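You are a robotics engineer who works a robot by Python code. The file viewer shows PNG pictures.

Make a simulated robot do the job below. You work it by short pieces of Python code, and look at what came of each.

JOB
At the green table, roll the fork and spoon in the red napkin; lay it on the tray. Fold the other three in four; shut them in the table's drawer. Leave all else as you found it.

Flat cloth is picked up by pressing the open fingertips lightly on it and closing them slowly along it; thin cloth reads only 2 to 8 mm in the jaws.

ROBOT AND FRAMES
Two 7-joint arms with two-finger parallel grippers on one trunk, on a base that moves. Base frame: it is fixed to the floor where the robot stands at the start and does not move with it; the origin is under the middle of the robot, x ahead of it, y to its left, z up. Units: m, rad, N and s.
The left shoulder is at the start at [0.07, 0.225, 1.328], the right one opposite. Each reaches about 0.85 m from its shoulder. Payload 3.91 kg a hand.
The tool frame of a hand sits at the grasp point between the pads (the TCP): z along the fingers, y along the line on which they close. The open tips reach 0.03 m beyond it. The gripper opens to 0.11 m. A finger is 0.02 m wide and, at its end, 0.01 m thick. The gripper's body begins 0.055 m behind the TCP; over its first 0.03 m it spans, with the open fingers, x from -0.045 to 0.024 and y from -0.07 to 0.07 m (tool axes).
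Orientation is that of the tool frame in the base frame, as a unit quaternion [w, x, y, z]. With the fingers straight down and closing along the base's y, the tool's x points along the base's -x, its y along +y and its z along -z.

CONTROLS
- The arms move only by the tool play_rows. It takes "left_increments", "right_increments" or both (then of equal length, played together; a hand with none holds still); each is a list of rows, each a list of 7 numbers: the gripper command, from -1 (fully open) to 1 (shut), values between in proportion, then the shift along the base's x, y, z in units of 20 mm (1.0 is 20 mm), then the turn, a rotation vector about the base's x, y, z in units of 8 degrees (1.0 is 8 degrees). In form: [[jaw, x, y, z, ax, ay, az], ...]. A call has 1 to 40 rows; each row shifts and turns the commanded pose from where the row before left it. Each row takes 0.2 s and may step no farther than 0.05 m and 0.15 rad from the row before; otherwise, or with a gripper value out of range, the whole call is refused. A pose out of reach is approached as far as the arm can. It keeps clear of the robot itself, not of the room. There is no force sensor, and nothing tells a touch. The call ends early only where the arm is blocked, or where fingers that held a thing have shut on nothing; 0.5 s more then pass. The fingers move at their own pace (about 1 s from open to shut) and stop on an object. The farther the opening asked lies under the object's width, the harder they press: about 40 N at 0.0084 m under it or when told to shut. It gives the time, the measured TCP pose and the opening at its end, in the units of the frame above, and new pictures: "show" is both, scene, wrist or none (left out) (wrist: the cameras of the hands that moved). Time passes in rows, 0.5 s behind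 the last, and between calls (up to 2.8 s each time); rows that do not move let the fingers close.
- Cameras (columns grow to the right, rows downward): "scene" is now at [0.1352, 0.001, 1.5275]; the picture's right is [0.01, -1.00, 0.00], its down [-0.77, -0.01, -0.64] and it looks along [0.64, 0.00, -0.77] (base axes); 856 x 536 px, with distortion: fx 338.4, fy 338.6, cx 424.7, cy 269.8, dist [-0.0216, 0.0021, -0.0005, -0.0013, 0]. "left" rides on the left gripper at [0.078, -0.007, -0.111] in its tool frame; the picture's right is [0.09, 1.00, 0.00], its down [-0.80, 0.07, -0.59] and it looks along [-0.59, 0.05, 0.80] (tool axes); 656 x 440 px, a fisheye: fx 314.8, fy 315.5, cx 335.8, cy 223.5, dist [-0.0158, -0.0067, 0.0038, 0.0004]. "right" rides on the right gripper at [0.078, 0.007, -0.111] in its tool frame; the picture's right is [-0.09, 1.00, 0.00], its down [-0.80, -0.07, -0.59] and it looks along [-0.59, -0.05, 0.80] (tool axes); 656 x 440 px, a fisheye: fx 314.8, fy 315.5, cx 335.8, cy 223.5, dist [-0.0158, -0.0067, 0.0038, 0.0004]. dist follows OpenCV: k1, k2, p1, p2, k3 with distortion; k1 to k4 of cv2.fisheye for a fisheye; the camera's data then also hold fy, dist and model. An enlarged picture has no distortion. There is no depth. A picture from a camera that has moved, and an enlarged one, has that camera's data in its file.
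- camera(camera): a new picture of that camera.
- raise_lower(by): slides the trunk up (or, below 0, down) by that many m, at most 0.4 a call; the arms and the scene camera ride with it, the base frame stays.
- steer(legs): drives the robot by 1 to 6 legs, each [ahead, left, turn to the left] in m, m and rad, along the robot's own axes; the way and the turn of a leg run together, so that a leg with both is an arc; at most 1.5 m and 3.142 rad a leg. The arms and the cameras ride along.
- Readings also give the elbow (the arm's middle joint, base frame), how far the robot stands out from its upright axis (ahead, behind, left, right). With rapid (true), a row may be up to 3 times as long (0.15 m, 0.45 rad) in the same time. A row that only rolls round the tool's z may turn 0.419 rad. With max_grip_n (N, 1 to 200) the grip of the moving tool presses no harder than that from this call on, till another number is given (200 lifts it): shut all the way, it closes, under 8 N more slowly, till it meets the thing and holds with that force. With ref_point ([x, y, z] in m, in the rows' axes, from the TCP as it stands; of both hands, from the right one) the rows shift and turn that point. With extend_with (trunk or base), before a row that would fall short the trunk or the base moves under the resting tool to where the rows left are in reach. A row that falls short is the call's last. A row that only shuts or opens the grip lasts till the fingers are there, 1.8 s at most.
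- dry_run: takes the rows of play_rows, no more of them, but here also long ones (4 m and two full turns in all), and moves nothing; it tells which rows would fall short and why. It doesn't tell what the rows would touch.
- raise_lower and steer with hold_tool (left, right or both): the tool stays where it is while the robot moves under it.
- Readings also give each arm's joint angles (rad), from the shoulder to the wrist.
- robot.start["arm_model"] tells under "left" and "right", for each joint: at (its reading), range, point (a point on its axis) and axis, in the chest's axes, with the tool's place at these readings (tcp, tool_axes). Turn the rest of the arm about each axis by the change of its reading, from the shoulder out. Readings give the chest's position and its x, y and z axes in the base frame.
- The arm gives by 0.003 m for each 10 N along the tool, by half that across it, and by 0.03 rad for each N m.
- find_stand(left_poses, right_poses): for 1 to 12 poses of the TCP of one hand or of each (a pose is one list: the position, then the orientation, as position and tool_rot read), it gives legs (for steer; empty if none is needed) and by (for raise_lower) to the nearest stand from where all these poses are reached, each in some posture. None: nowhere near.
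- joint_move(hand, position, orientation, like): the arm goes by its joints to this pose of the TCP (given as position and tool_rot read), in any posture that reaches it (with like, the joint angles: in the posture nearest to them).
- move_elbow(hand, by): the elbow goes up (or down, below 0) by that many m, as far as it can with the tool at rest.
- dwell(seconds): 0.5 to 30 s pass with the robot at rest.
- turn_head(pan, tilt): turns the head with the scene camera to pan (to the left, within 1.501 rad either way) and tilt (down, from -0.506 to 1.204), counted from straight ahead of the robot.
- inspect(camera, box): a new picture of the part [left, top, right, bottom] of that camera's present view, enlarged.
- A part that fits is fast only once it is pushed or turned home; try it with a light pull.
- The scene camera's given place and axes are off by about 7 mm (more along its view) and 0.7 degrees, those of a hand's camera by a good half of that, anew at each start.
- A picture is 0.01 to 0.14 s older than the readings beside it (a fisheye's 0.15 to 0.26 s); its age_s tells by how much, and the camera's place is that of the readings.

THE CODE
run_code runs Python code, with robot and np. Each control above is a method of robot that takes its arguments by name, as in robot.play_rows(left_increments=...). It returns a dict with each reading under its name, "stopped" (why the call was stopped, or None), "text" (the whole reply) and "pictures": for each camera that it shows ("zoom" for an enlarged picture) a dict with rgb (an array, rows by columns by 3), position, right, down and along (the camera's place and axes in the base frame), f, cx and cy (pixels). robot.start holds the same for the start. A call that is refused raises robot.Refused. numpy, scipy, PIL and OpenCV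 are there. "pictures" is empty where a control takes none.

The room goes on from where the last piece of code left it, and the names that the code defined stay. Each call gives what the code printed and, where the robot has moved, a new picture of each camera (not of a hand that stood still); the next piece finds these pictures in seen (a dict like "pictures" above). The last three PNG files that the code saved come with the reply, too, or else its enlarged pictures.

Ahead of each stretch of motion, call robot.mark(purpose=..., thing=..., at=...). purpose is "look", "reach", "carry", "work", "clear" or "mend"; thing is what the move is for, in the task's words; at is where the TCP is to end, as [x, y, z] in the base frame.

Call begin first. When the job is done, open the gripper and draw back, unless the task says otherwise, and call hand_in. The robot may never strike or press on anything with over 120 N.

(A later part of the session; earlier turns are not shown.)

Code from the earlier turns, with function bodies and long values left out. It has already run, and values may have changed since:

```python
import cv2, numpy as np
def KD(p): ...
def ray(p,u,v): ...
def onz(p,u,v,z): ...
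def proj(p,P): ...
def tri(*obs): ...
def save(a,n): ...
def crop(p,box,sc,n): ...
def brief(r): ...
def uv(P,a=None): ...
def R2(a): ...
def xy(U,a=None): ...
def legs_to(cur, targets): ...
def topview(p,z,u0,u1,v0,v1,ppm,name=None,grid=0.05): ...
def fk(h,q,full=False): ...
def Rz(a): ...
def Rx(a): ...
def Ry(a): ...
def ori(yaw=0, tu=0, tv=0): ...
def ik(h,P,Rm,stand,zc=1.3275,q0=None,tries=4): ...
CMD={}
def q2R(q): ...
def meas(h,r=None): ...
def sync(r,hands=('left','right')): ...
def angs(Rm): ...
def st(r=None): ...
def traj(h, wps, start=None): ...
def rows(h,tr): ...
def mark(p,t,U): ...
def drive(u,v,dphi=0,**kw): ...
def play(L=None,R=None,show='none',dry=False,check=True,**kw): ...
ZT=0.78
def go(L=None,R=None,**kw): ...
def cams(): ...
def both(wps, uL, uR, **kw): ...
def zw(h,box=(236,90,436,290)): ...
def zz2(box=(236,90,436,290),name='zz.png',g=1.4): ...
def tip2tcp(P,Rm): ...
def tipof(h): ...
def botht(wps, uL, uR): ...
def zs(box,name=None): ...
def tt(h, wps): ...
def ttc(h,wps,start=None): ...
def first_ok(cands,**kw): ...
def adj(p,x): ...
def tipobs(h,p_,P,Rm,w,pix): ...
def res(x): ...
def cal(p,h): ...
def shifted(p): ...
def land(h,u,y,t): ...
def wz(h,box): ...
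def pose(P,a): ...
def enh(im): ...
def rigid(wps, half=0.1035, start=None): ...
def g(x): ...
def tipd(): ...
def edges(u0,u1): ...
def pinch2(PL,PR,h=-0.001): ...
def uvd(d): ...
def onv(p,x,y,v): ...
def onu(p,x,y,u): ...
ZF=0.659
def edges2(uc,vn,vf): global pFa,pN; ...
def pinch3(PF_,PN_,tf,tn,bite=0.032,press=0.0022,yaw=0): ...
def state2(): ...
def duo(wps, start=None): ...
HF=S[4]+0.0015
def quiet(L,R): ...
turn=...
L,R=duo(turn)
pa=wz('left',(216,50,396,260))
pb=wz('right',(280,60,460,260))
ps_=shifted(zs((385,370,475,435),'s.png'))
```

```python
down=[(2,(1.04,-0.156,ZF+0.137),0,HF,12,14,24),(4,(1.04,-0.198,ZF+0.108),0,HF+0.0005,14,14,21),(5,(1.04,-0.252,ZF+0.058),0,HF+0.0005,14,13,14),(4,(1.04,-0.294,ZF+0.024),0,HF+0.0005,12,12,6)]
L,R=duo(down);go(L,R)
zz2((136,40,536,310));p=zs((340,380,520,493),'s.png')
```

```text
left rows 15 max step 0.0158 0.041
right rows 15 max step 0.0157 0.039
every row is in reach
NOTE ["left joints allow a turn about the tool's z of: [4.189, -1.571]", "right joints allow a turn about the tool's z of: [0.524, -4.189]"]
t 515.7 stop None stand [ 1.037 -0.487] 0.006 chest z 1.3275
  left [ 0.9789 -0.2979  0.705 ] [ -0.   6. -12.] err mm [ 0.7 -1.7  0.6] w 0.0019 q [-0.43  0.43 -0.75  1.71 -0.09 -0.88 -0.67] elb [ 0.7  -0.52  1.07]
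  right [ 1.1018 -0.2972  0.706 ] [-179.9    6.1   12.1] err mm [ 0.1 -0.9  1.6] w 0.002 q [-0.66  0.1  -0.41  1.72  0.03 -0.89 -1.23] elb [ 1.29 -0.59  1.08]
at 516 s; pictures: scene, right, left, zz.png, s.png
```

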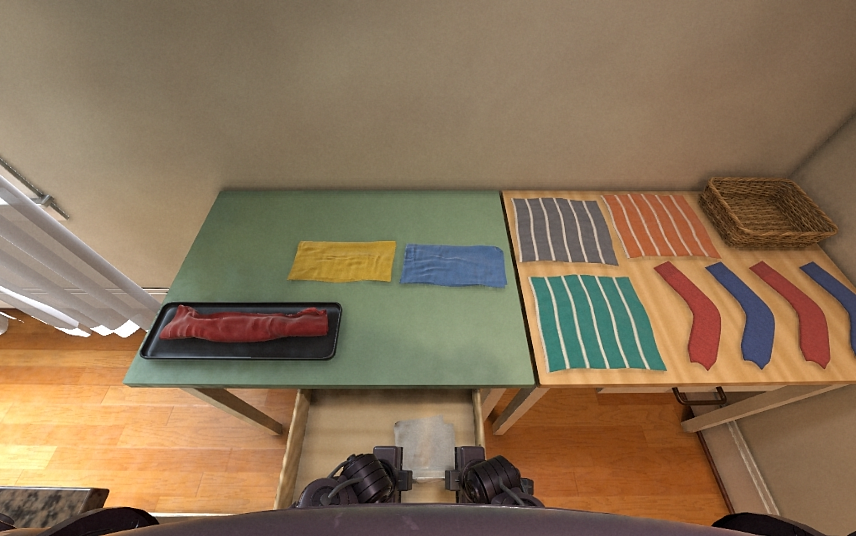

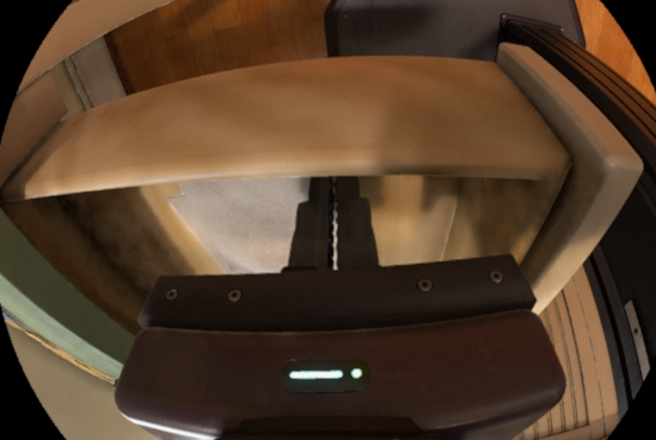

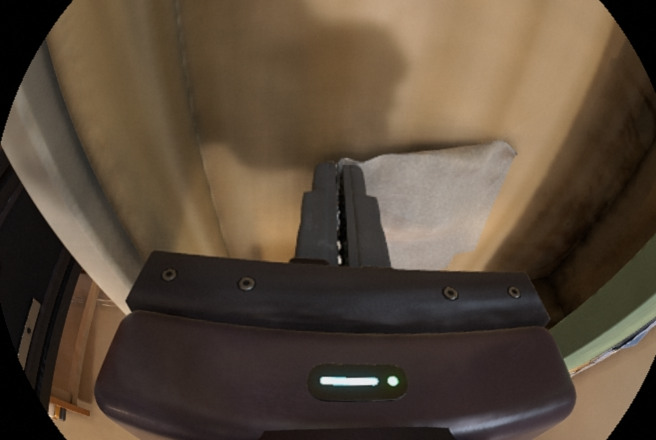

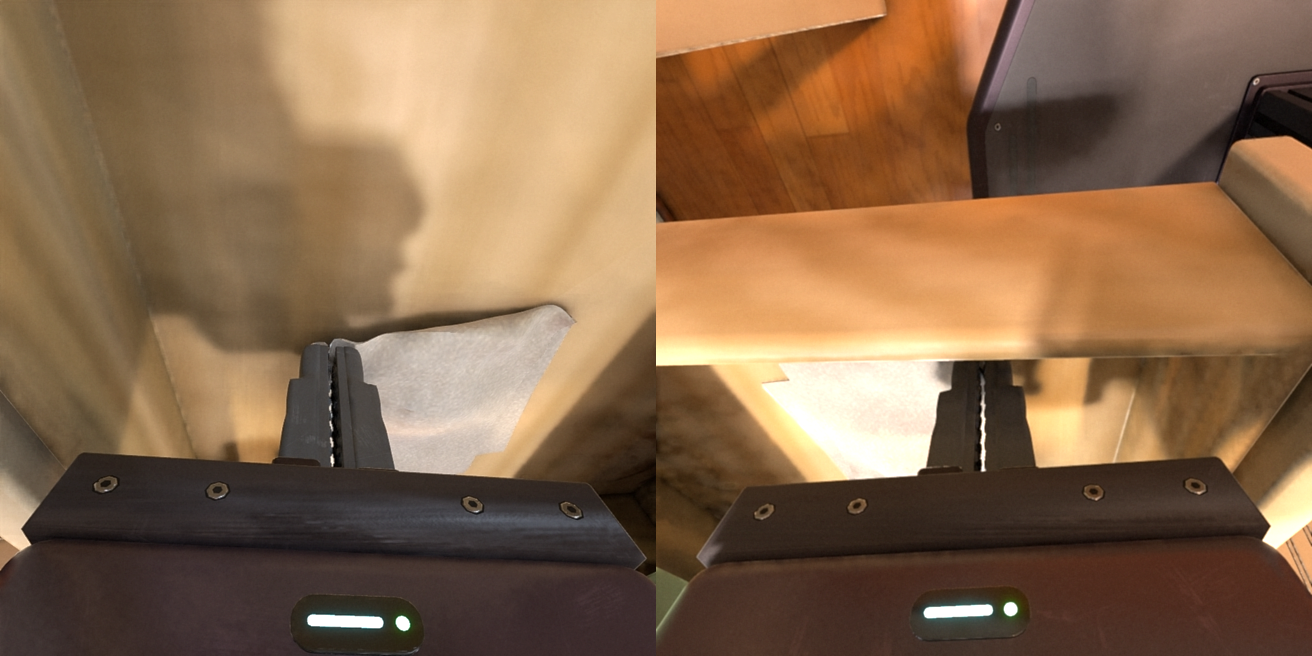

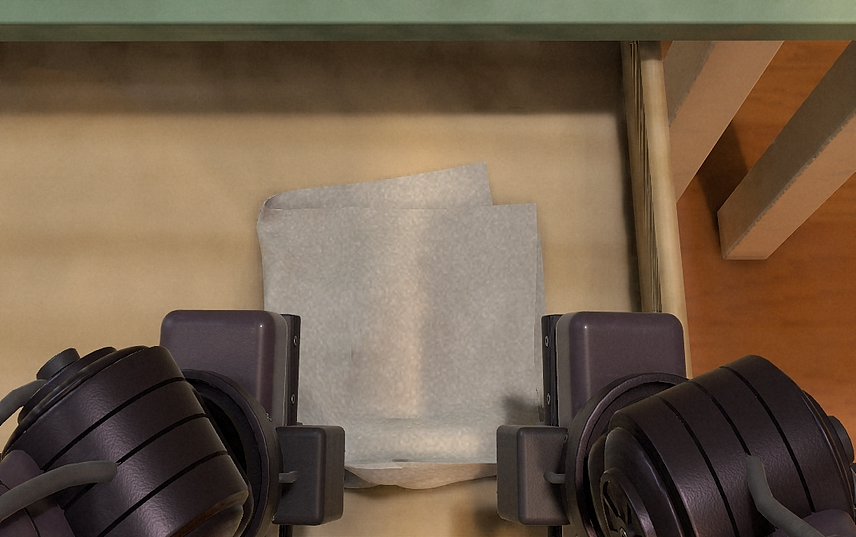

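```python
p=shifted(zs((380,405,480,490)));topview(p,ZF+0.006,0.94,1.16,-0.33,-0.11,3600,'c.png',0.02)
save(np.clip(zw('left',(320,110,540,280)).astype(float)*1.3,0,255),'a.png')
```

```text
at 516 s; pictures: c.png, a.png
```

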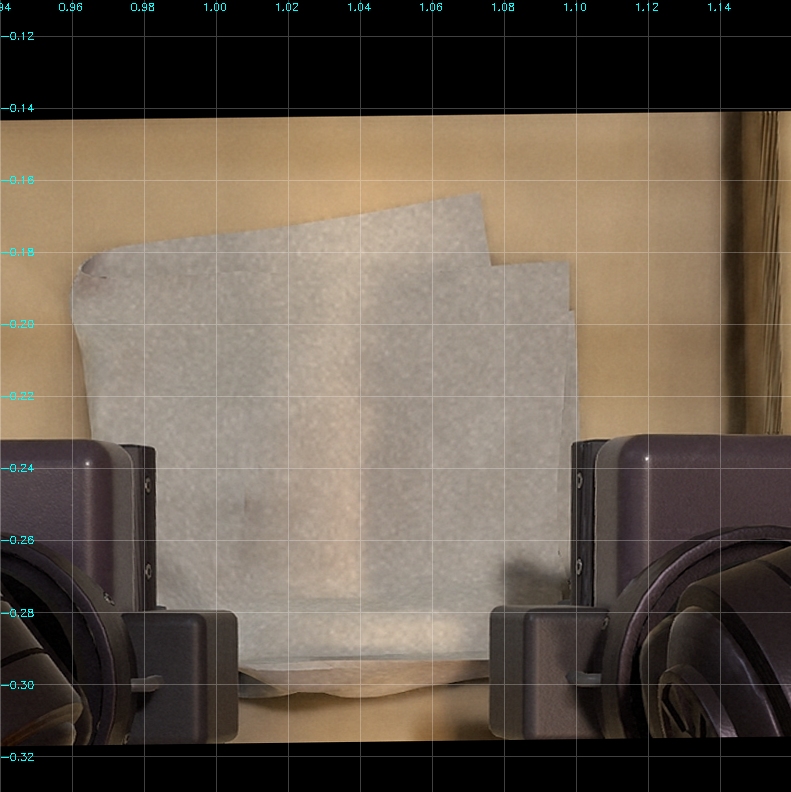

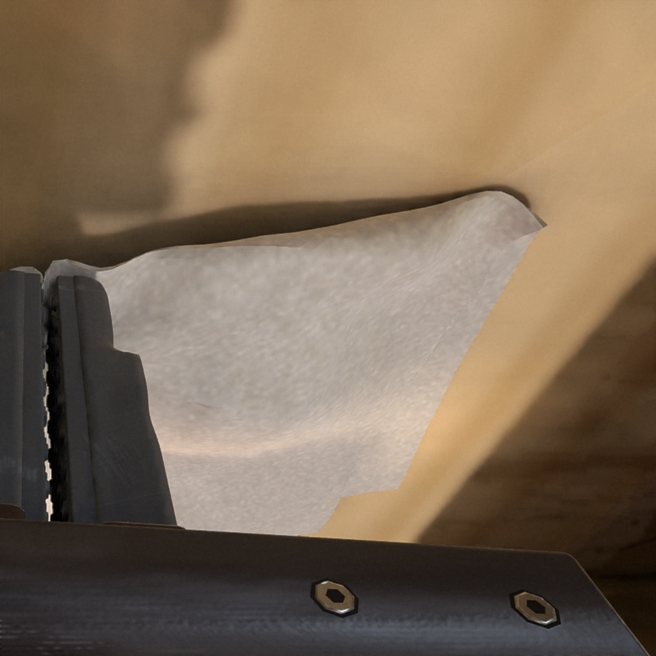

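```python
mark('clear','white napkin in the drawer',(0.98,-0.30,0.87))
L,R=duo([(2,(1.04,-0.295,ZF+0.018),0,HF-0.001,12,12,5)]);go(L,R)
def setw(T,w): return [[p,rm,w] for p,rm,_ in T]
L,R=duo([(2,(1.04,-0.302,ZF+0.025),0,HF,12,12,1),(3,(1.04,-0.323,ZF+0.034),0,HF+0.002,12,12,0),(6,(1.04,-0.30,ZF+0.17),0,HF+0.012,8,10,8)])
L=[[CMD['left'][0],CMD['left'][1],0.013]]+setw(L,0.013);R=[[CMD['right'][0],CMD['right'][1],0.013]]+setw(R,0.013)
go(L,R)
zz2((136,40,536,310));p=zs((380,405,480,500),'s.png')
```

```text
left rows 2 max step 0.0031 0.009
right rows 2 max step 0.0031 0.009
every row is in reach
NOTE ["left joints allow a turn about the tool's z of: [4.189, -1.571]", "right joints allow a turn about the tool's z of: [0.524, -4.189]"]
t 516.3 stop None stand [ 1.037 -0.487] 0.006 chest z 1.3277
  left [ 0.9796 -0.2981  0.6995] [ -0.1   5.3 -12.2] err mm [-0.2 -1.2  1.1] w 0.0019 q [-0.42  0.41 -0.74  1.68 -0.12 -0.88 -0.66] elb [ 0.71 -0.52  1.07]
  right [ 1.0999 -0.2973  0.7021] [-180.     5.3   12.3] err mm [-0.3 -0.4  3.7] w 0.002 q [-0.65  0.09 -0.4   1.7   0.01 -0.89 -1.23] elb [ 1.28 -0.58  1.08]
left rows 12 max step 0.0353 0.044
right rows 12 max step 0.0353 0.044
every row is in reach
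NOTE ["left joints allow a turn about the tool's z of: [4.887, -2.618]", "right joints allow a turn about the tool's z of: [1.222, -4.712]"]
t 520.2 stop None stand [ 1.037 -0.487] 0.006 chest z 1.3275
  left [ 0.9687 -0.3037  0.851 ] [-0.2  7.9 -7.9] err mm [ 0.4 -0.7  0.4] w 0.0129 q [-0.44  0.68 -0.9   2.24  0.1  -1.26 -0.61] elb [ 0.64 -0.51  1.1 ]
  right [ 1.1127 -0.3039  0.8502] [-180.     7.9   10. ] err mm [ 0.3 -0.9 -0.3] w 0.013 q [-0.74  0.41 -0.68  2.24  0.41 -1.18 -1.24] elb [ 1.37 -0.59  1.11]
at 520 s; pictures: scene, right, left, zz.png, s.png
```

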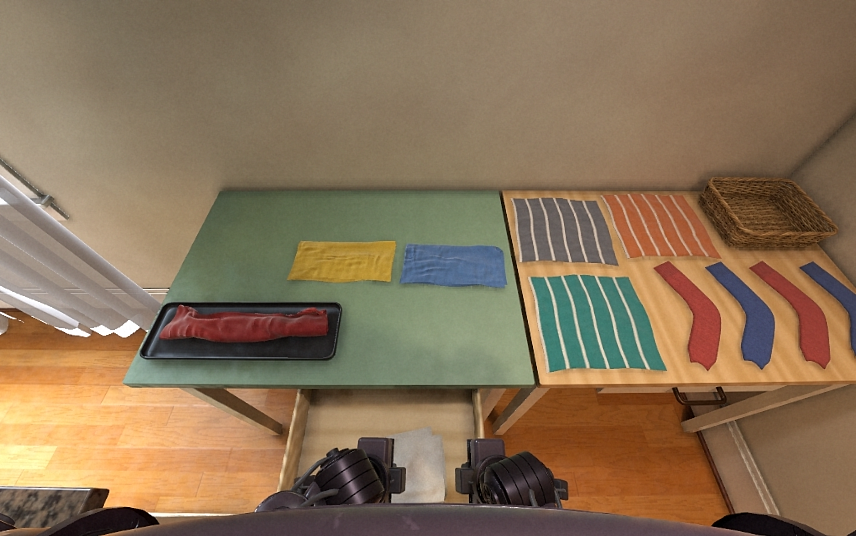

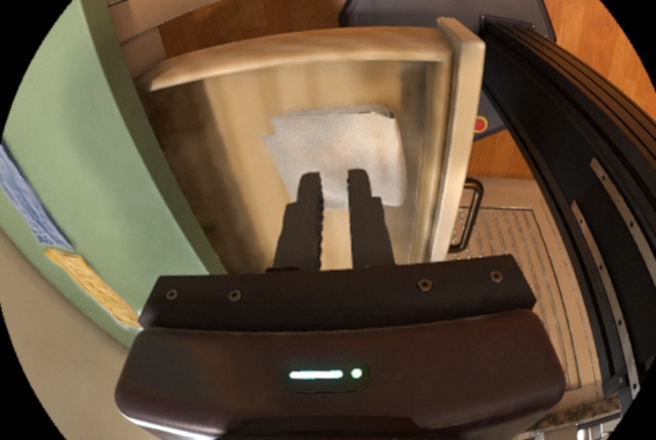

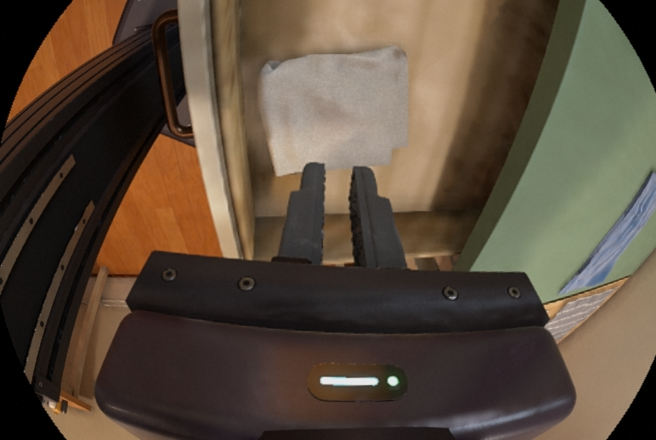

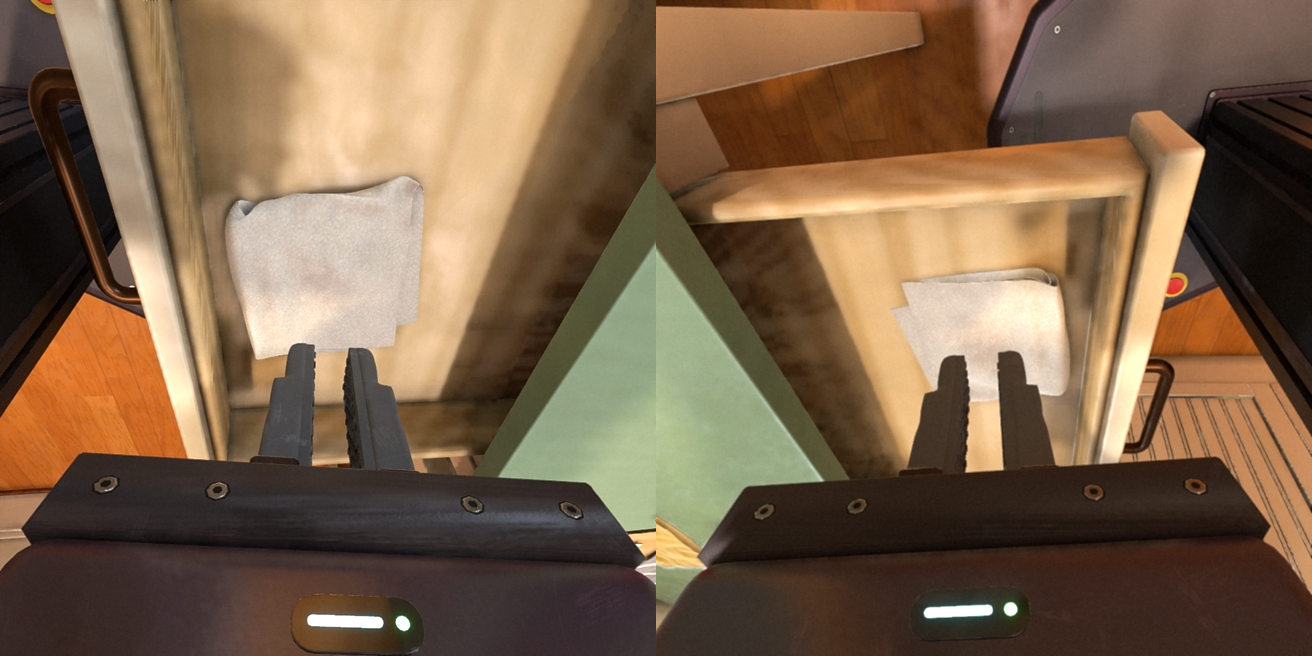

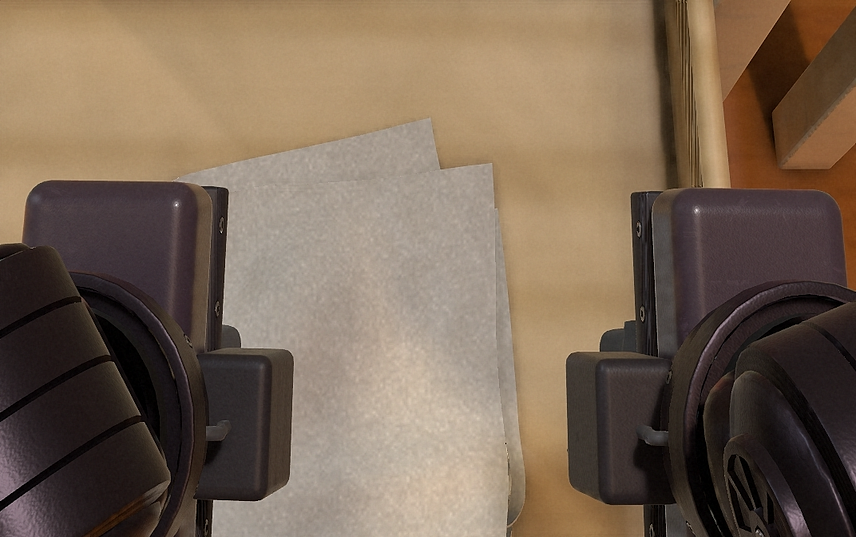

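```python
pa=wz('left',(240,20,440,200));pb=wz('right',(240,80,420,230))
a=topview(pa,ZF+0.005,0.92,1.14,-0.37,-0.15,3000,None,0.02);b=topview(pb,ZF+0.005,0.92,1.14,-0.37,-0.15,3000,None,0.02)
save(np.hstack([a,b]),'c.png');save(np.hstack([pa['rgb'],pb['rgb']]),'a.png')
```

```text
at 520 s; pictures: c.png, a.png
```

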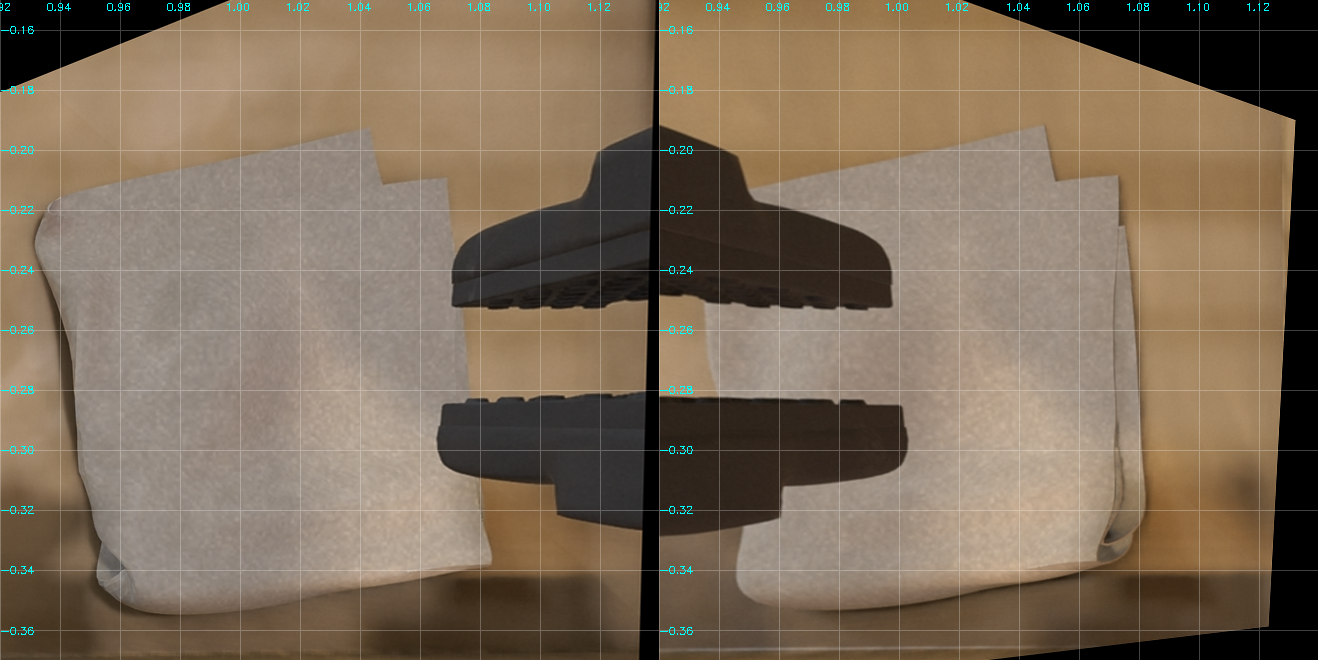

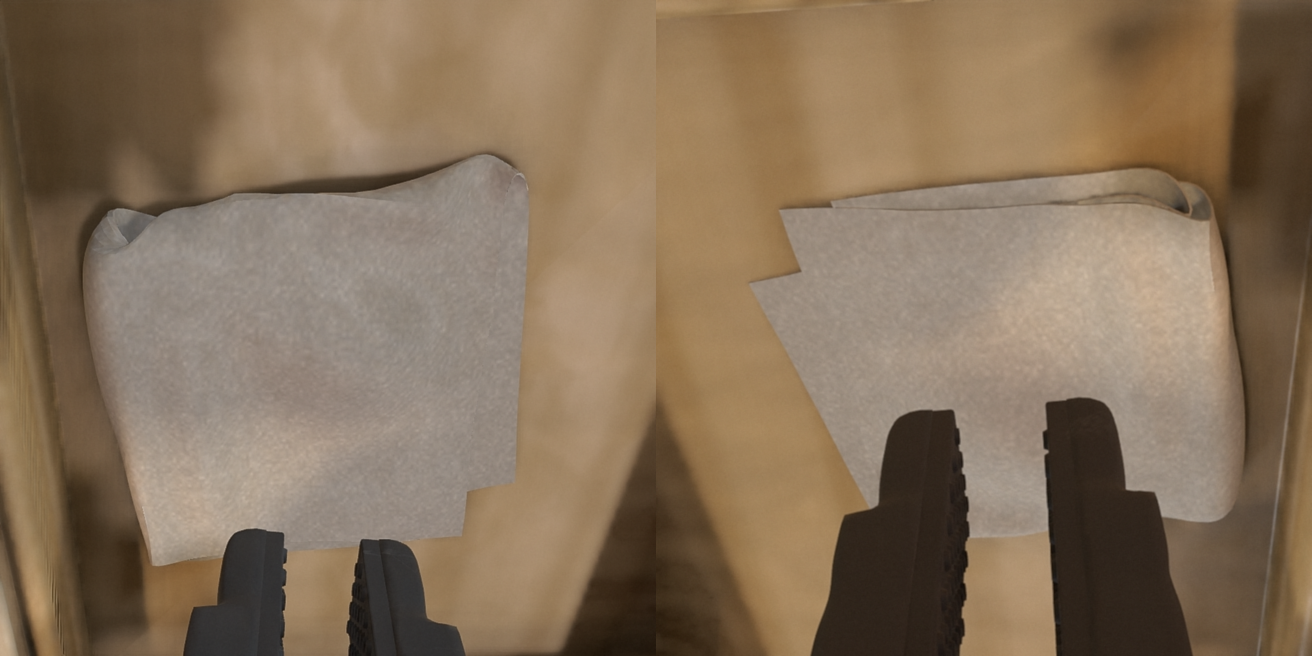

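```python
mark('reach','blue napkin: middles of its long edges',(1.10,0.255,0.81))
r=drive(1.11,-0.385,0.0)
S=state2();print(np.round(S,3))
def withw(T,w0,w1): return [[p,rm,w0+(w1-w0)*min(1,(i+1)/6)] for i,(p,rm,_) in enumerate(T)]
c=[]
for mid in ((7,(1.11,-0.03,ZT+0.09),-45,0.075,-4,28,12),(7,(1.11,-0.03,ZT+0.08),-35,0.08,0,24,14),(7,(1.10,-0.0,ZT+0.08),-45,0.08,-6,30,18)):
    L,R=duo([mid,(8,(1.103,0.19,ZT+0.045),-90,0.066,-18,40,0)]);c.append((withw(L,0.013,0.04),withw(R,0.013,0.04)))
L,R=first_ok(c);play(L,R)
edges2(1.103,0.122,0.262)
```

```text
t 522.0 stop None stand [ 1.112 -0.385] -0.002 chest z 1.3275
  left [ 1.0437 -0.2007  0.8505] [-0.6  7.7 -7.9] err mm [0. 0. 0.] w 0.0129 q [-0.44  0.68 -0.89  2.23  0.09 -1.25 -0.62] elb [ 0.71 -0.41  1.1 ]
  right [ 1.1879 -0.2016  0.8501] [179.7   7.9  10. ] err mm [0. 0. 0.] w 0.013 q [-0.74  0.41 -0.68  2.24  0.41 -1.18 -1.24] elb [ 1.45 -0.49  1.11]
[ 1.115 -0.198  0.829 -0.357  0.069  7.827  9.995  7.834 -0.233  0.056 -0.   ]
left rows 15 max step 0.0325 0.118
right rows 15 max step 0.0335 0.123
every row is in reach
NOTE ["left joints allow a turn about the tool's z of: [2.618, -1.396]", "right joints allow a turn about the tool's z of: [0.0, -6.283]"]
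t 526.3 stop None stand [ 1.112 -0.385] -0.002 chest z 1.3278
  left [1.1028 0.2507 0.8446] [-90.2  17.8   0.1] err mm [-0.2  1.5 -1.3] w 0.0399 q [ 0.76 -0.05 -0.71  0.73 -0.51 -1.05 -2.01] elb [ 0.92 -0.1   1.12]
  right [1.1019 0.1105 0.8418] [89.9 39.9 -0. ] err mm [-1.1  0.7 -0.1] w 0.04 q [ 0.01 -0.11 -0.73  1.44  0.76 -0.78 -0.03] elb [ 1.29 -0.3   1.03]
at 526 s; pictures: scene, right, left, a.png
```

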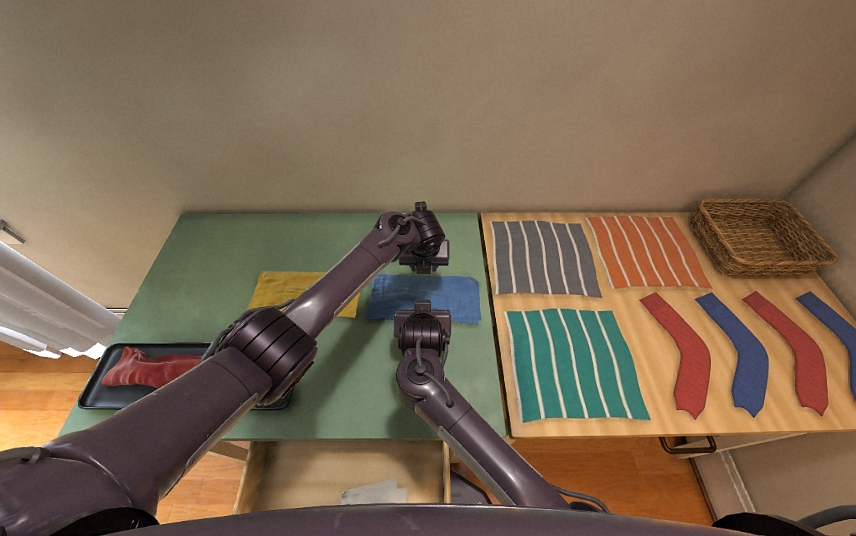

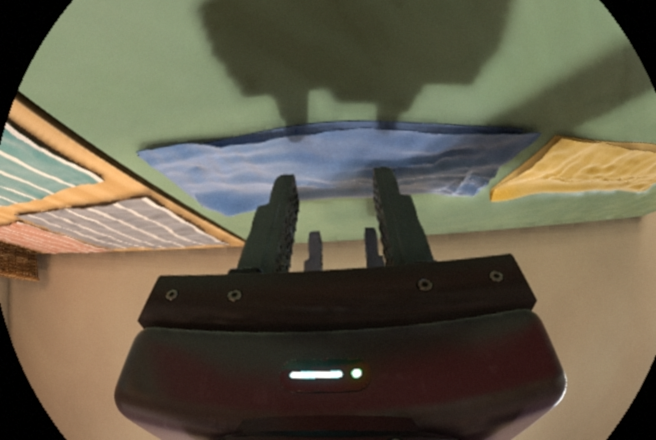

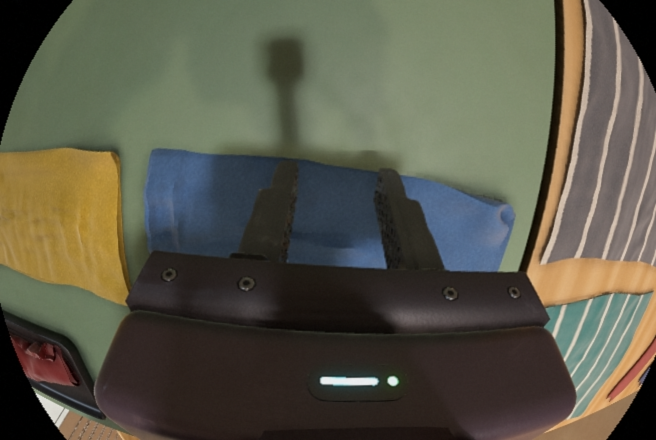

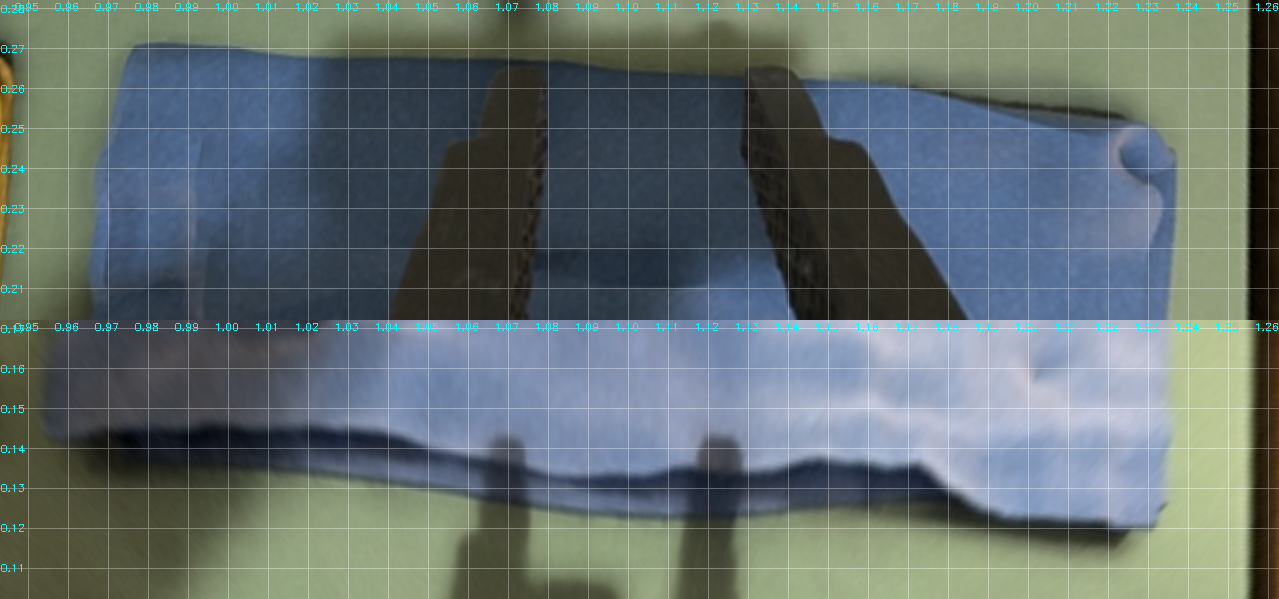

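```python
def half_pinch(PF_,PN_,tf,tn,yaw,bite=0.04,press=0.0035):
    hf=0.0017+0.01*abs(np.sin(np.radians(tf)))-press;hn=0.00085+0.01*np.sin(np.radians(tn))-press
    out=[]
    for h,P,t,y,hh in (('left',PF_,tf,-90,hf),('right',PN_,tn,90,hn)):
        Rm=Rz(np.radians(yaw))@ori(y,t)
        out.append(traj(h,[(3,tip2tcp((*P,ZT+hh+0.012),Rm),Rm,bite),(3,tip2tcp((*P,ZT+hh),Rm),None,bite),(1,None,None,None),(4,None,None,bite-0.016)]))
    return go(*out,max_grip_n=40)
half_pinch((1.105,0.2645),(1.099,0.1357),18,40,-2.5)
zz2()
```

```text
left rows 11 max step 0.01 0.015
right rows 11 max step 0.0099 0.015
every row is in reach
NOTE ["left joints allow a turn about the tool's z of: [1.222, -1.222]", "right joints allow a turn about the tool's z of: [0.0, -6.283]"]
t 529.5 stop None stand [ 1.112 -0.385] -0.002 chest z 1.328
  left [1.1058 0.2564 0.8127] [-92.5  18.1  -0.7] err mm [1.2 1.1 2.9] w 0.0236 q [ 0.84 -0.13 -0.75  0.46 -0.42 -0.88 -2.12] elb [ 0.94 -0.09  1.14]
  right [1.0966 0.1166 0.8106] [88.  40.4 -1.6] err mm [-1.5  0.2  3.8] w 0.024 q [ 0.07 -0.12 -0.76  1.27  0.72 -0.72  0.12] elb [ 1.29 -0.28  1.03]
at 530 s; pictures: scene, right, left, zz.png
```

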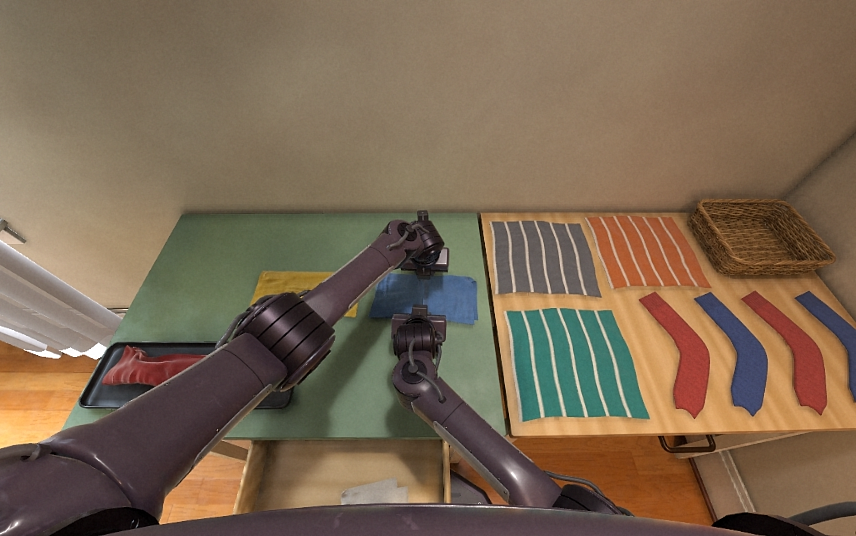

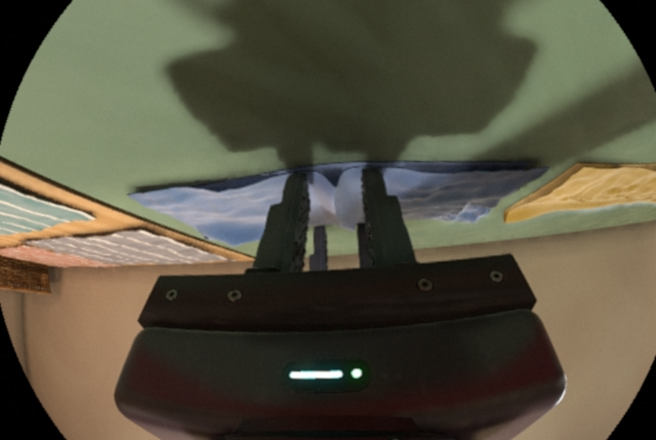

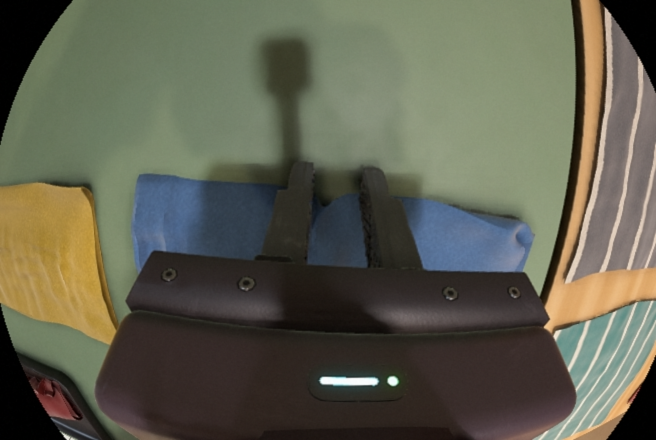

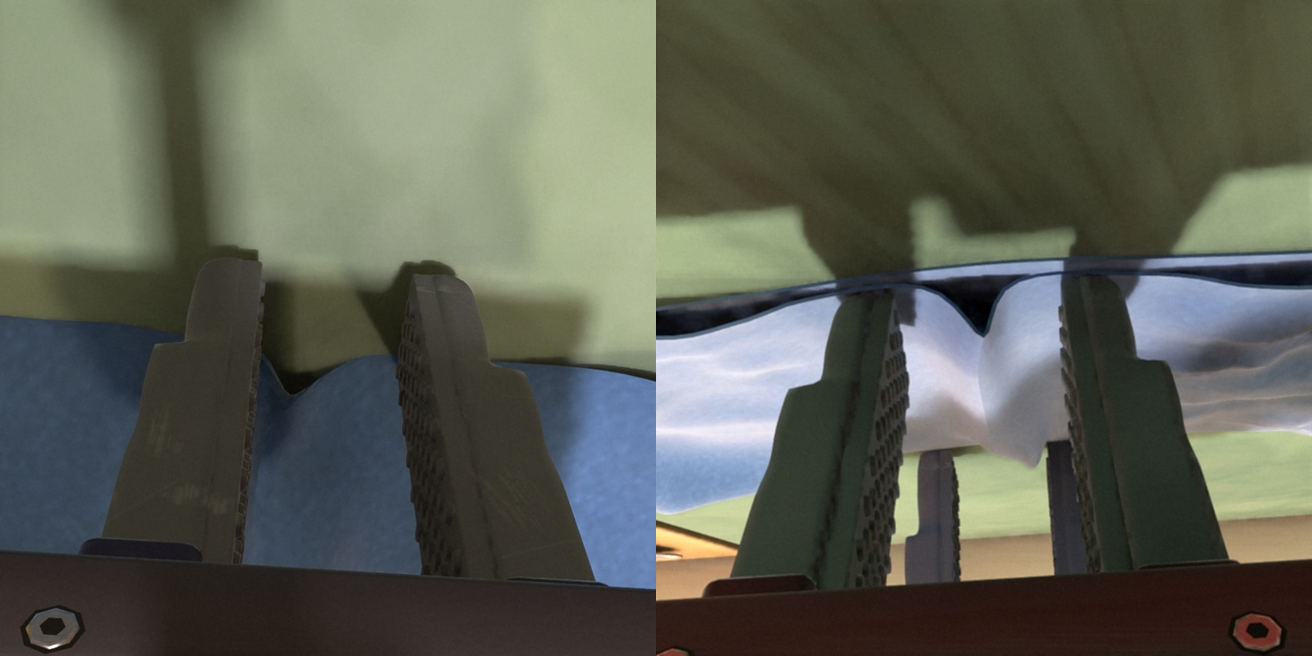

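```python
mark('mend','blue napkin: only the upper layer rose',(1.099,0.117,0.807))
P0=CMD['right'][0].copy()
R=traj('right',[(4,P0+[0,0.0075,0.001],None,0.04),(2,P0+[0,0.006,0.012],None,0.04)])
go(None,R)
pN=wz('right',(216,80,456,240))
a=topview(pN,ZT+0.001,1.03,1.17,0.11,0.17,7000,None,0.01);save(np.clip(a.astype(float)*1.3,0,255),'a.png');save(np.clip(pN['rgb'][::-1,::-1].astype(float)*1.4,0,255),'b.png')
```

```text
right rows 6 max step 0.0073 0.0
every row is in reach
NOTE ["right joints allow a turn about the tool's z of: [0.0, -6.283]"]
t 531.7 stop None stand [ 1.112 -0.385] -0.002 chest z 1.328
  left [1.1058 0.2565 0.8127] [-92.5  18.1  -0.7] err mm [1.2 1.2 2.9] w 0.0236 q [ 0.83 -0.13 -0.75  0.47 -0.43 -0.88 -2.12] elb [ 0.94 -0.09  1.14]
  right [1.0974 0.1214 0.8203] [88.  40.  -1.8] err mm [-0.8 -1.   1.5] w 0.0397 q [ 0.08 -0.12 -0.76  1.3   0.74 -0.75  0.1 ] elb [ 1.29 -0.28  1.03]
at 532 s; pictures: scene, right, a.png, b.png
```

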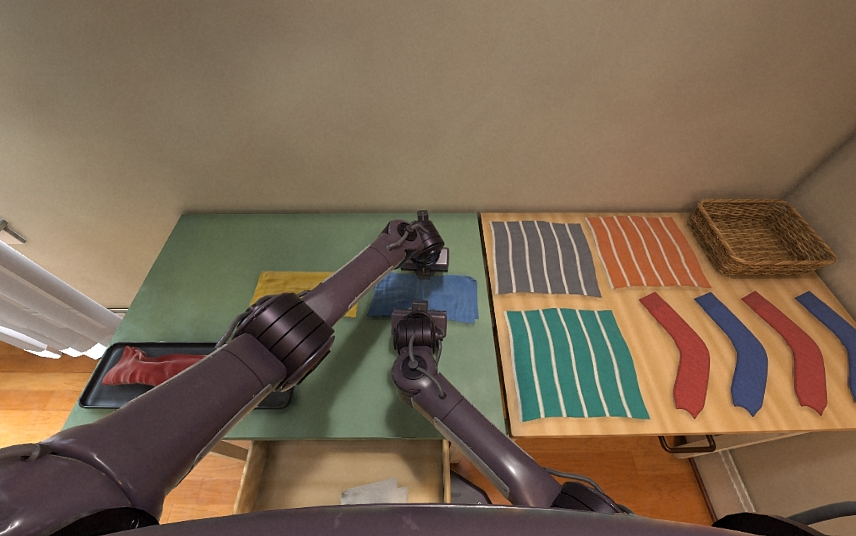

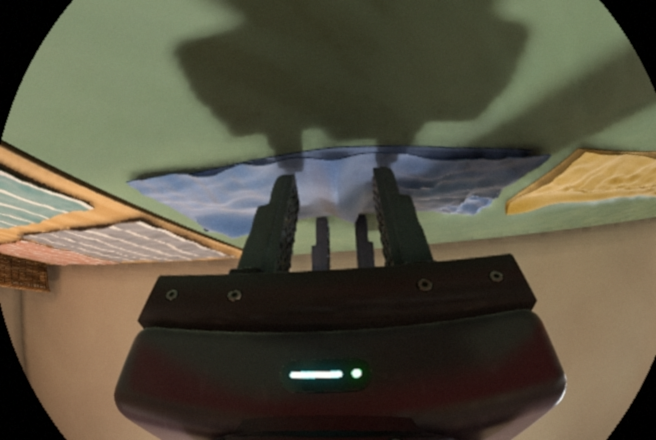

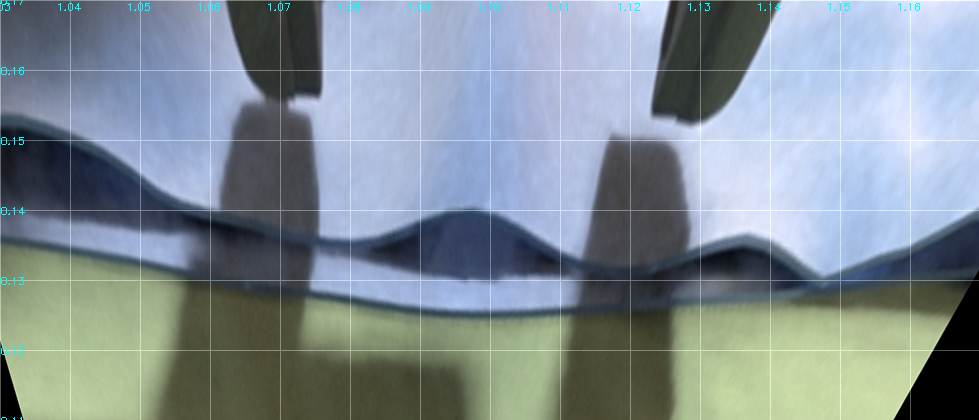

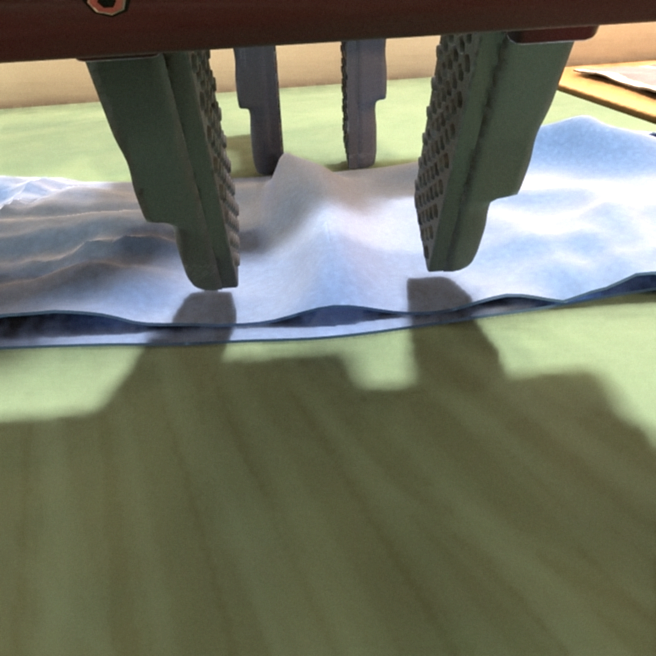

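```python
RN=Rz(np.radians(-2.6))@ori(90,44)
def nearpose(u,vc,hc): # corner position -> TCP
    t=np.radians(44);return tip2tcp((u,vc+0.01*np.cos(t),ZT+hc+0.01*np.sin(t)),RN)
go(None,traj('right',[(3,nearpose(1.0995,0.1285,0.0008),RN,0.034)]))
pN=wz('right',(266,130,406,210))
a=topview(pN,ZT+0.001,1.05,1.15,0.115,0.15,10000,None,0.005);save(np.clip(a.astype(float)*1.5,0,255),'a.png');save(np.clip(pN['rgb'][::-1,::-1].astype(float)*1.6,0,255),'b.png')
```

```text
right rows 3 max step 0.004 0.023
every row is in reach
NOTE ["right joints allow a turn about the tool's z of: [0.0, -6.283]"]
t 532.9 stop None stand [ 1.112 -0.385] -0.002 chest z 1.328
  left [1.1057 0.2565 0.8127] [-92.5  18.1  -0.7] err mm [1.1 1.3 2.9] w 0.0236 q [ 0.83 -0.13 -0.75  0.47 -0.42 -0.88 -2.12] elb [ 0.94 -0.09  1.14]
  right [1.0977 0.1137 0.8105] [88.1 44.  -1.7] err mm [-0.8 -1.2  1.2] w 0.0337 q [ 0.05 -0.1  -0.78  1.28  0.74 -0.64  0.14] elb [ 1.29 -0.29  1.03]
at 533 s; pictures: scene, right, a.png, b.png
```

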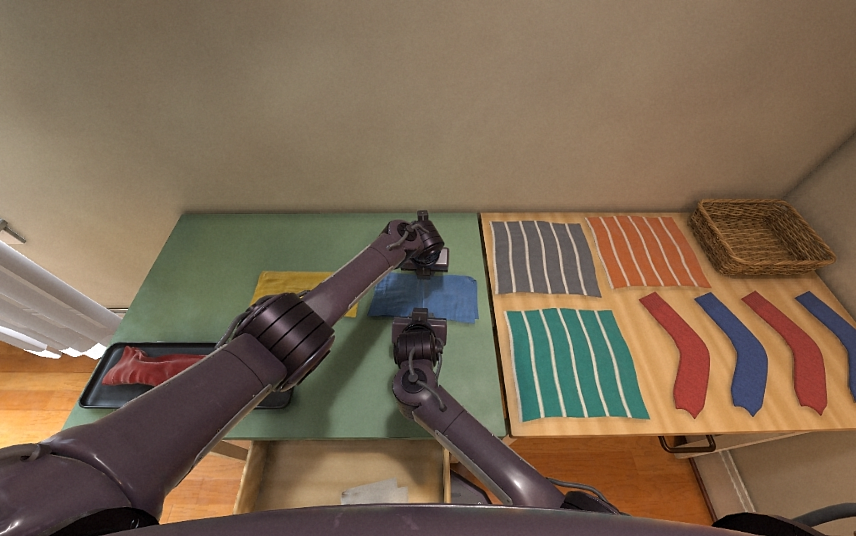

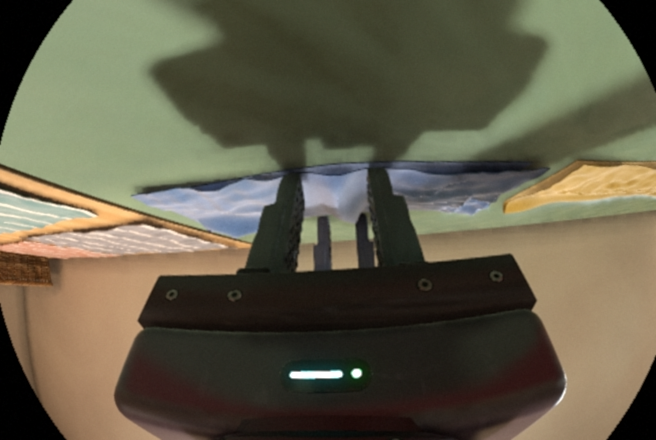

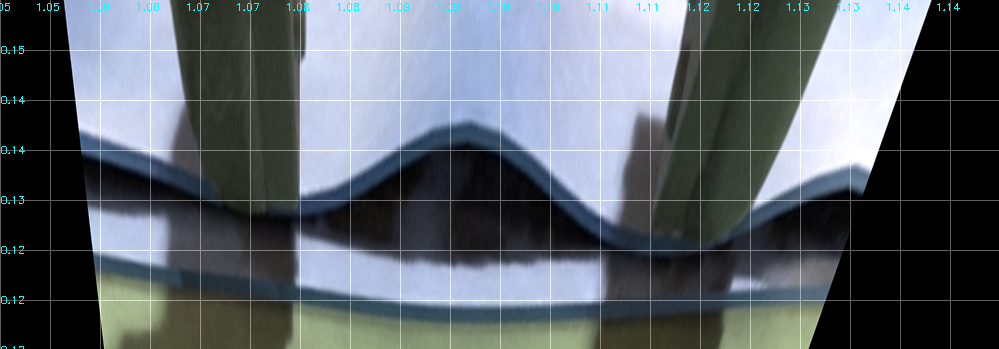

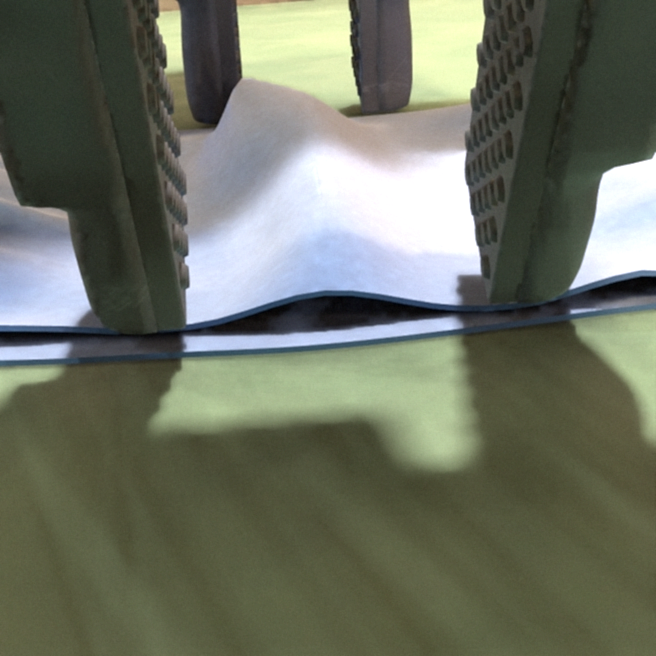

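```python
go(None,traj('right',[(1,nearpose(1.0995,0.1265,0.0008),RN,0.034),(2,nearpose(1.0995,0.126,-0.0025),RN,0.034),(1,None,None,None),(3,None,None,0.022)]))
pN=wz('right',(266,130,406,210));save(np.clip(pN['rgb'][::-1,::-1].astype(float)*1.6,0,255),'b.png')
```

```text
right rows 7 max step 0.002 0.0
every row is in reach
NOTE ["right joints allow a turn about the tool's z of: [0.0, -6.283]"]
t 535.3 stop None stand [ 1.112 -0.385] -0.002 chest z 1.328
  left [1.1057 0.2564 0.8127] [-92.5  18.2  -0.8] err mm [1.1 1.2 2.9] w 0.0236 q [ 0.83 -0.13 -0.75  0.46 -0.42 -0.88 -2.12] elb [ 0.94 -0.09  1.14]
  right [1.0962 0.1119 0.8093] [88.  44.4 -1.6] err mm [-2.3 -0.5  3.3] w 0.0218 q [ 0.04 -0.11 -0.79  1.27  0.74 -0.63  0.14] elb [ 1.29 -0.29  1.03]
at 535 s; pictures: scene, right, b.png
```

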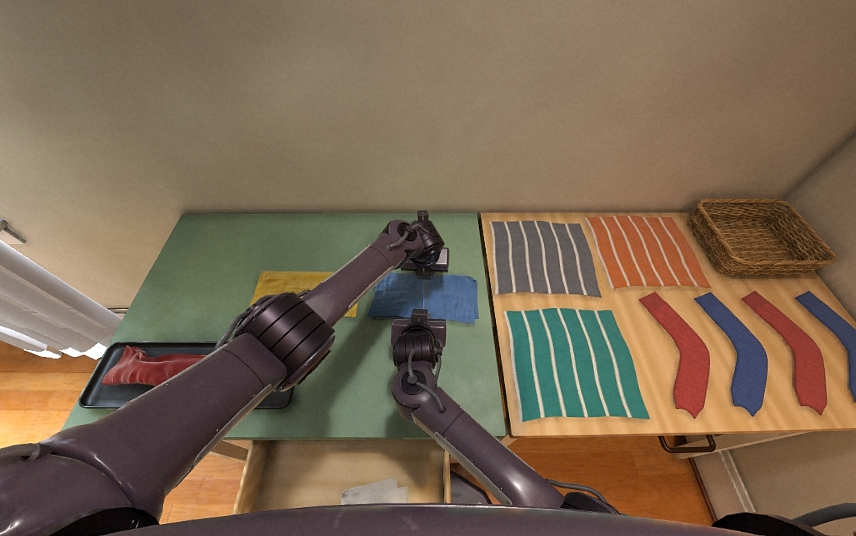

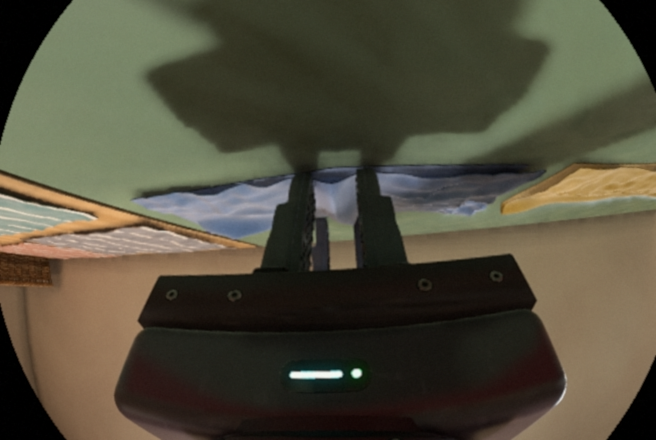

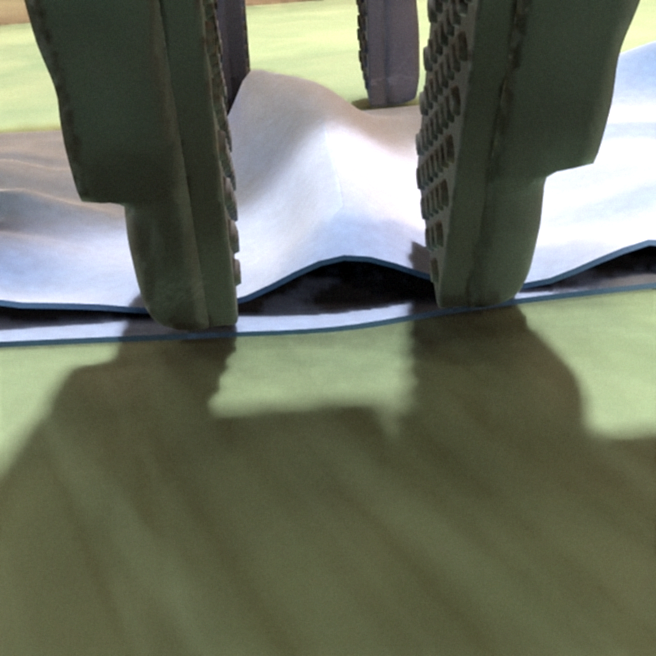

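```python
R=traj('right',[(2,nearpose(1.0995,0.126,0.006),RN,0.028),(2,nearpose(1.0995,0.133,0.004),RN,0.028),(2,nearpose(1.0995,0.133,-0.0015),RN,0.028),(4,None,None,0.0),(1,None,None,0.0)])
go(None,R)
pN=wz('right',(266,130,406,210));save(np.clip(pN['rgb'][::-1,::-1].astype(float)*1.6,0,255),'b.png')
```

```text
right rows 11 max step 0.006 0.0
every row is in reach
NOTE ["right joints allow a turn about the tool's z of: [0.0, -6.283]"]
t 538.8 stop None stand [ 1.112 -0.385] -0.002 chest z 1.328
  left [1.1058 0.2565 0.8127] [-92.5  18.1  -0.7] err mm [1.2 1.2 2.9] w 0.0236 q [ 0.83 -0.13 -0.75  0.46 -0.42 -0.88 -2.12] elb [ 0.94 -0.09  1.14]
  right [1.0976 0.1188 0.8099] [88.2 44.2 -1.8] err mm [-0.9 -0.6  2.9] w 0.0016 q [ 0.06 -0.11 -0.78  1.26  0.74 -0.64  0.14] elb [ 1.29 -0.29  1.03]
at 539 s; pictures: scene, right, b.png
```

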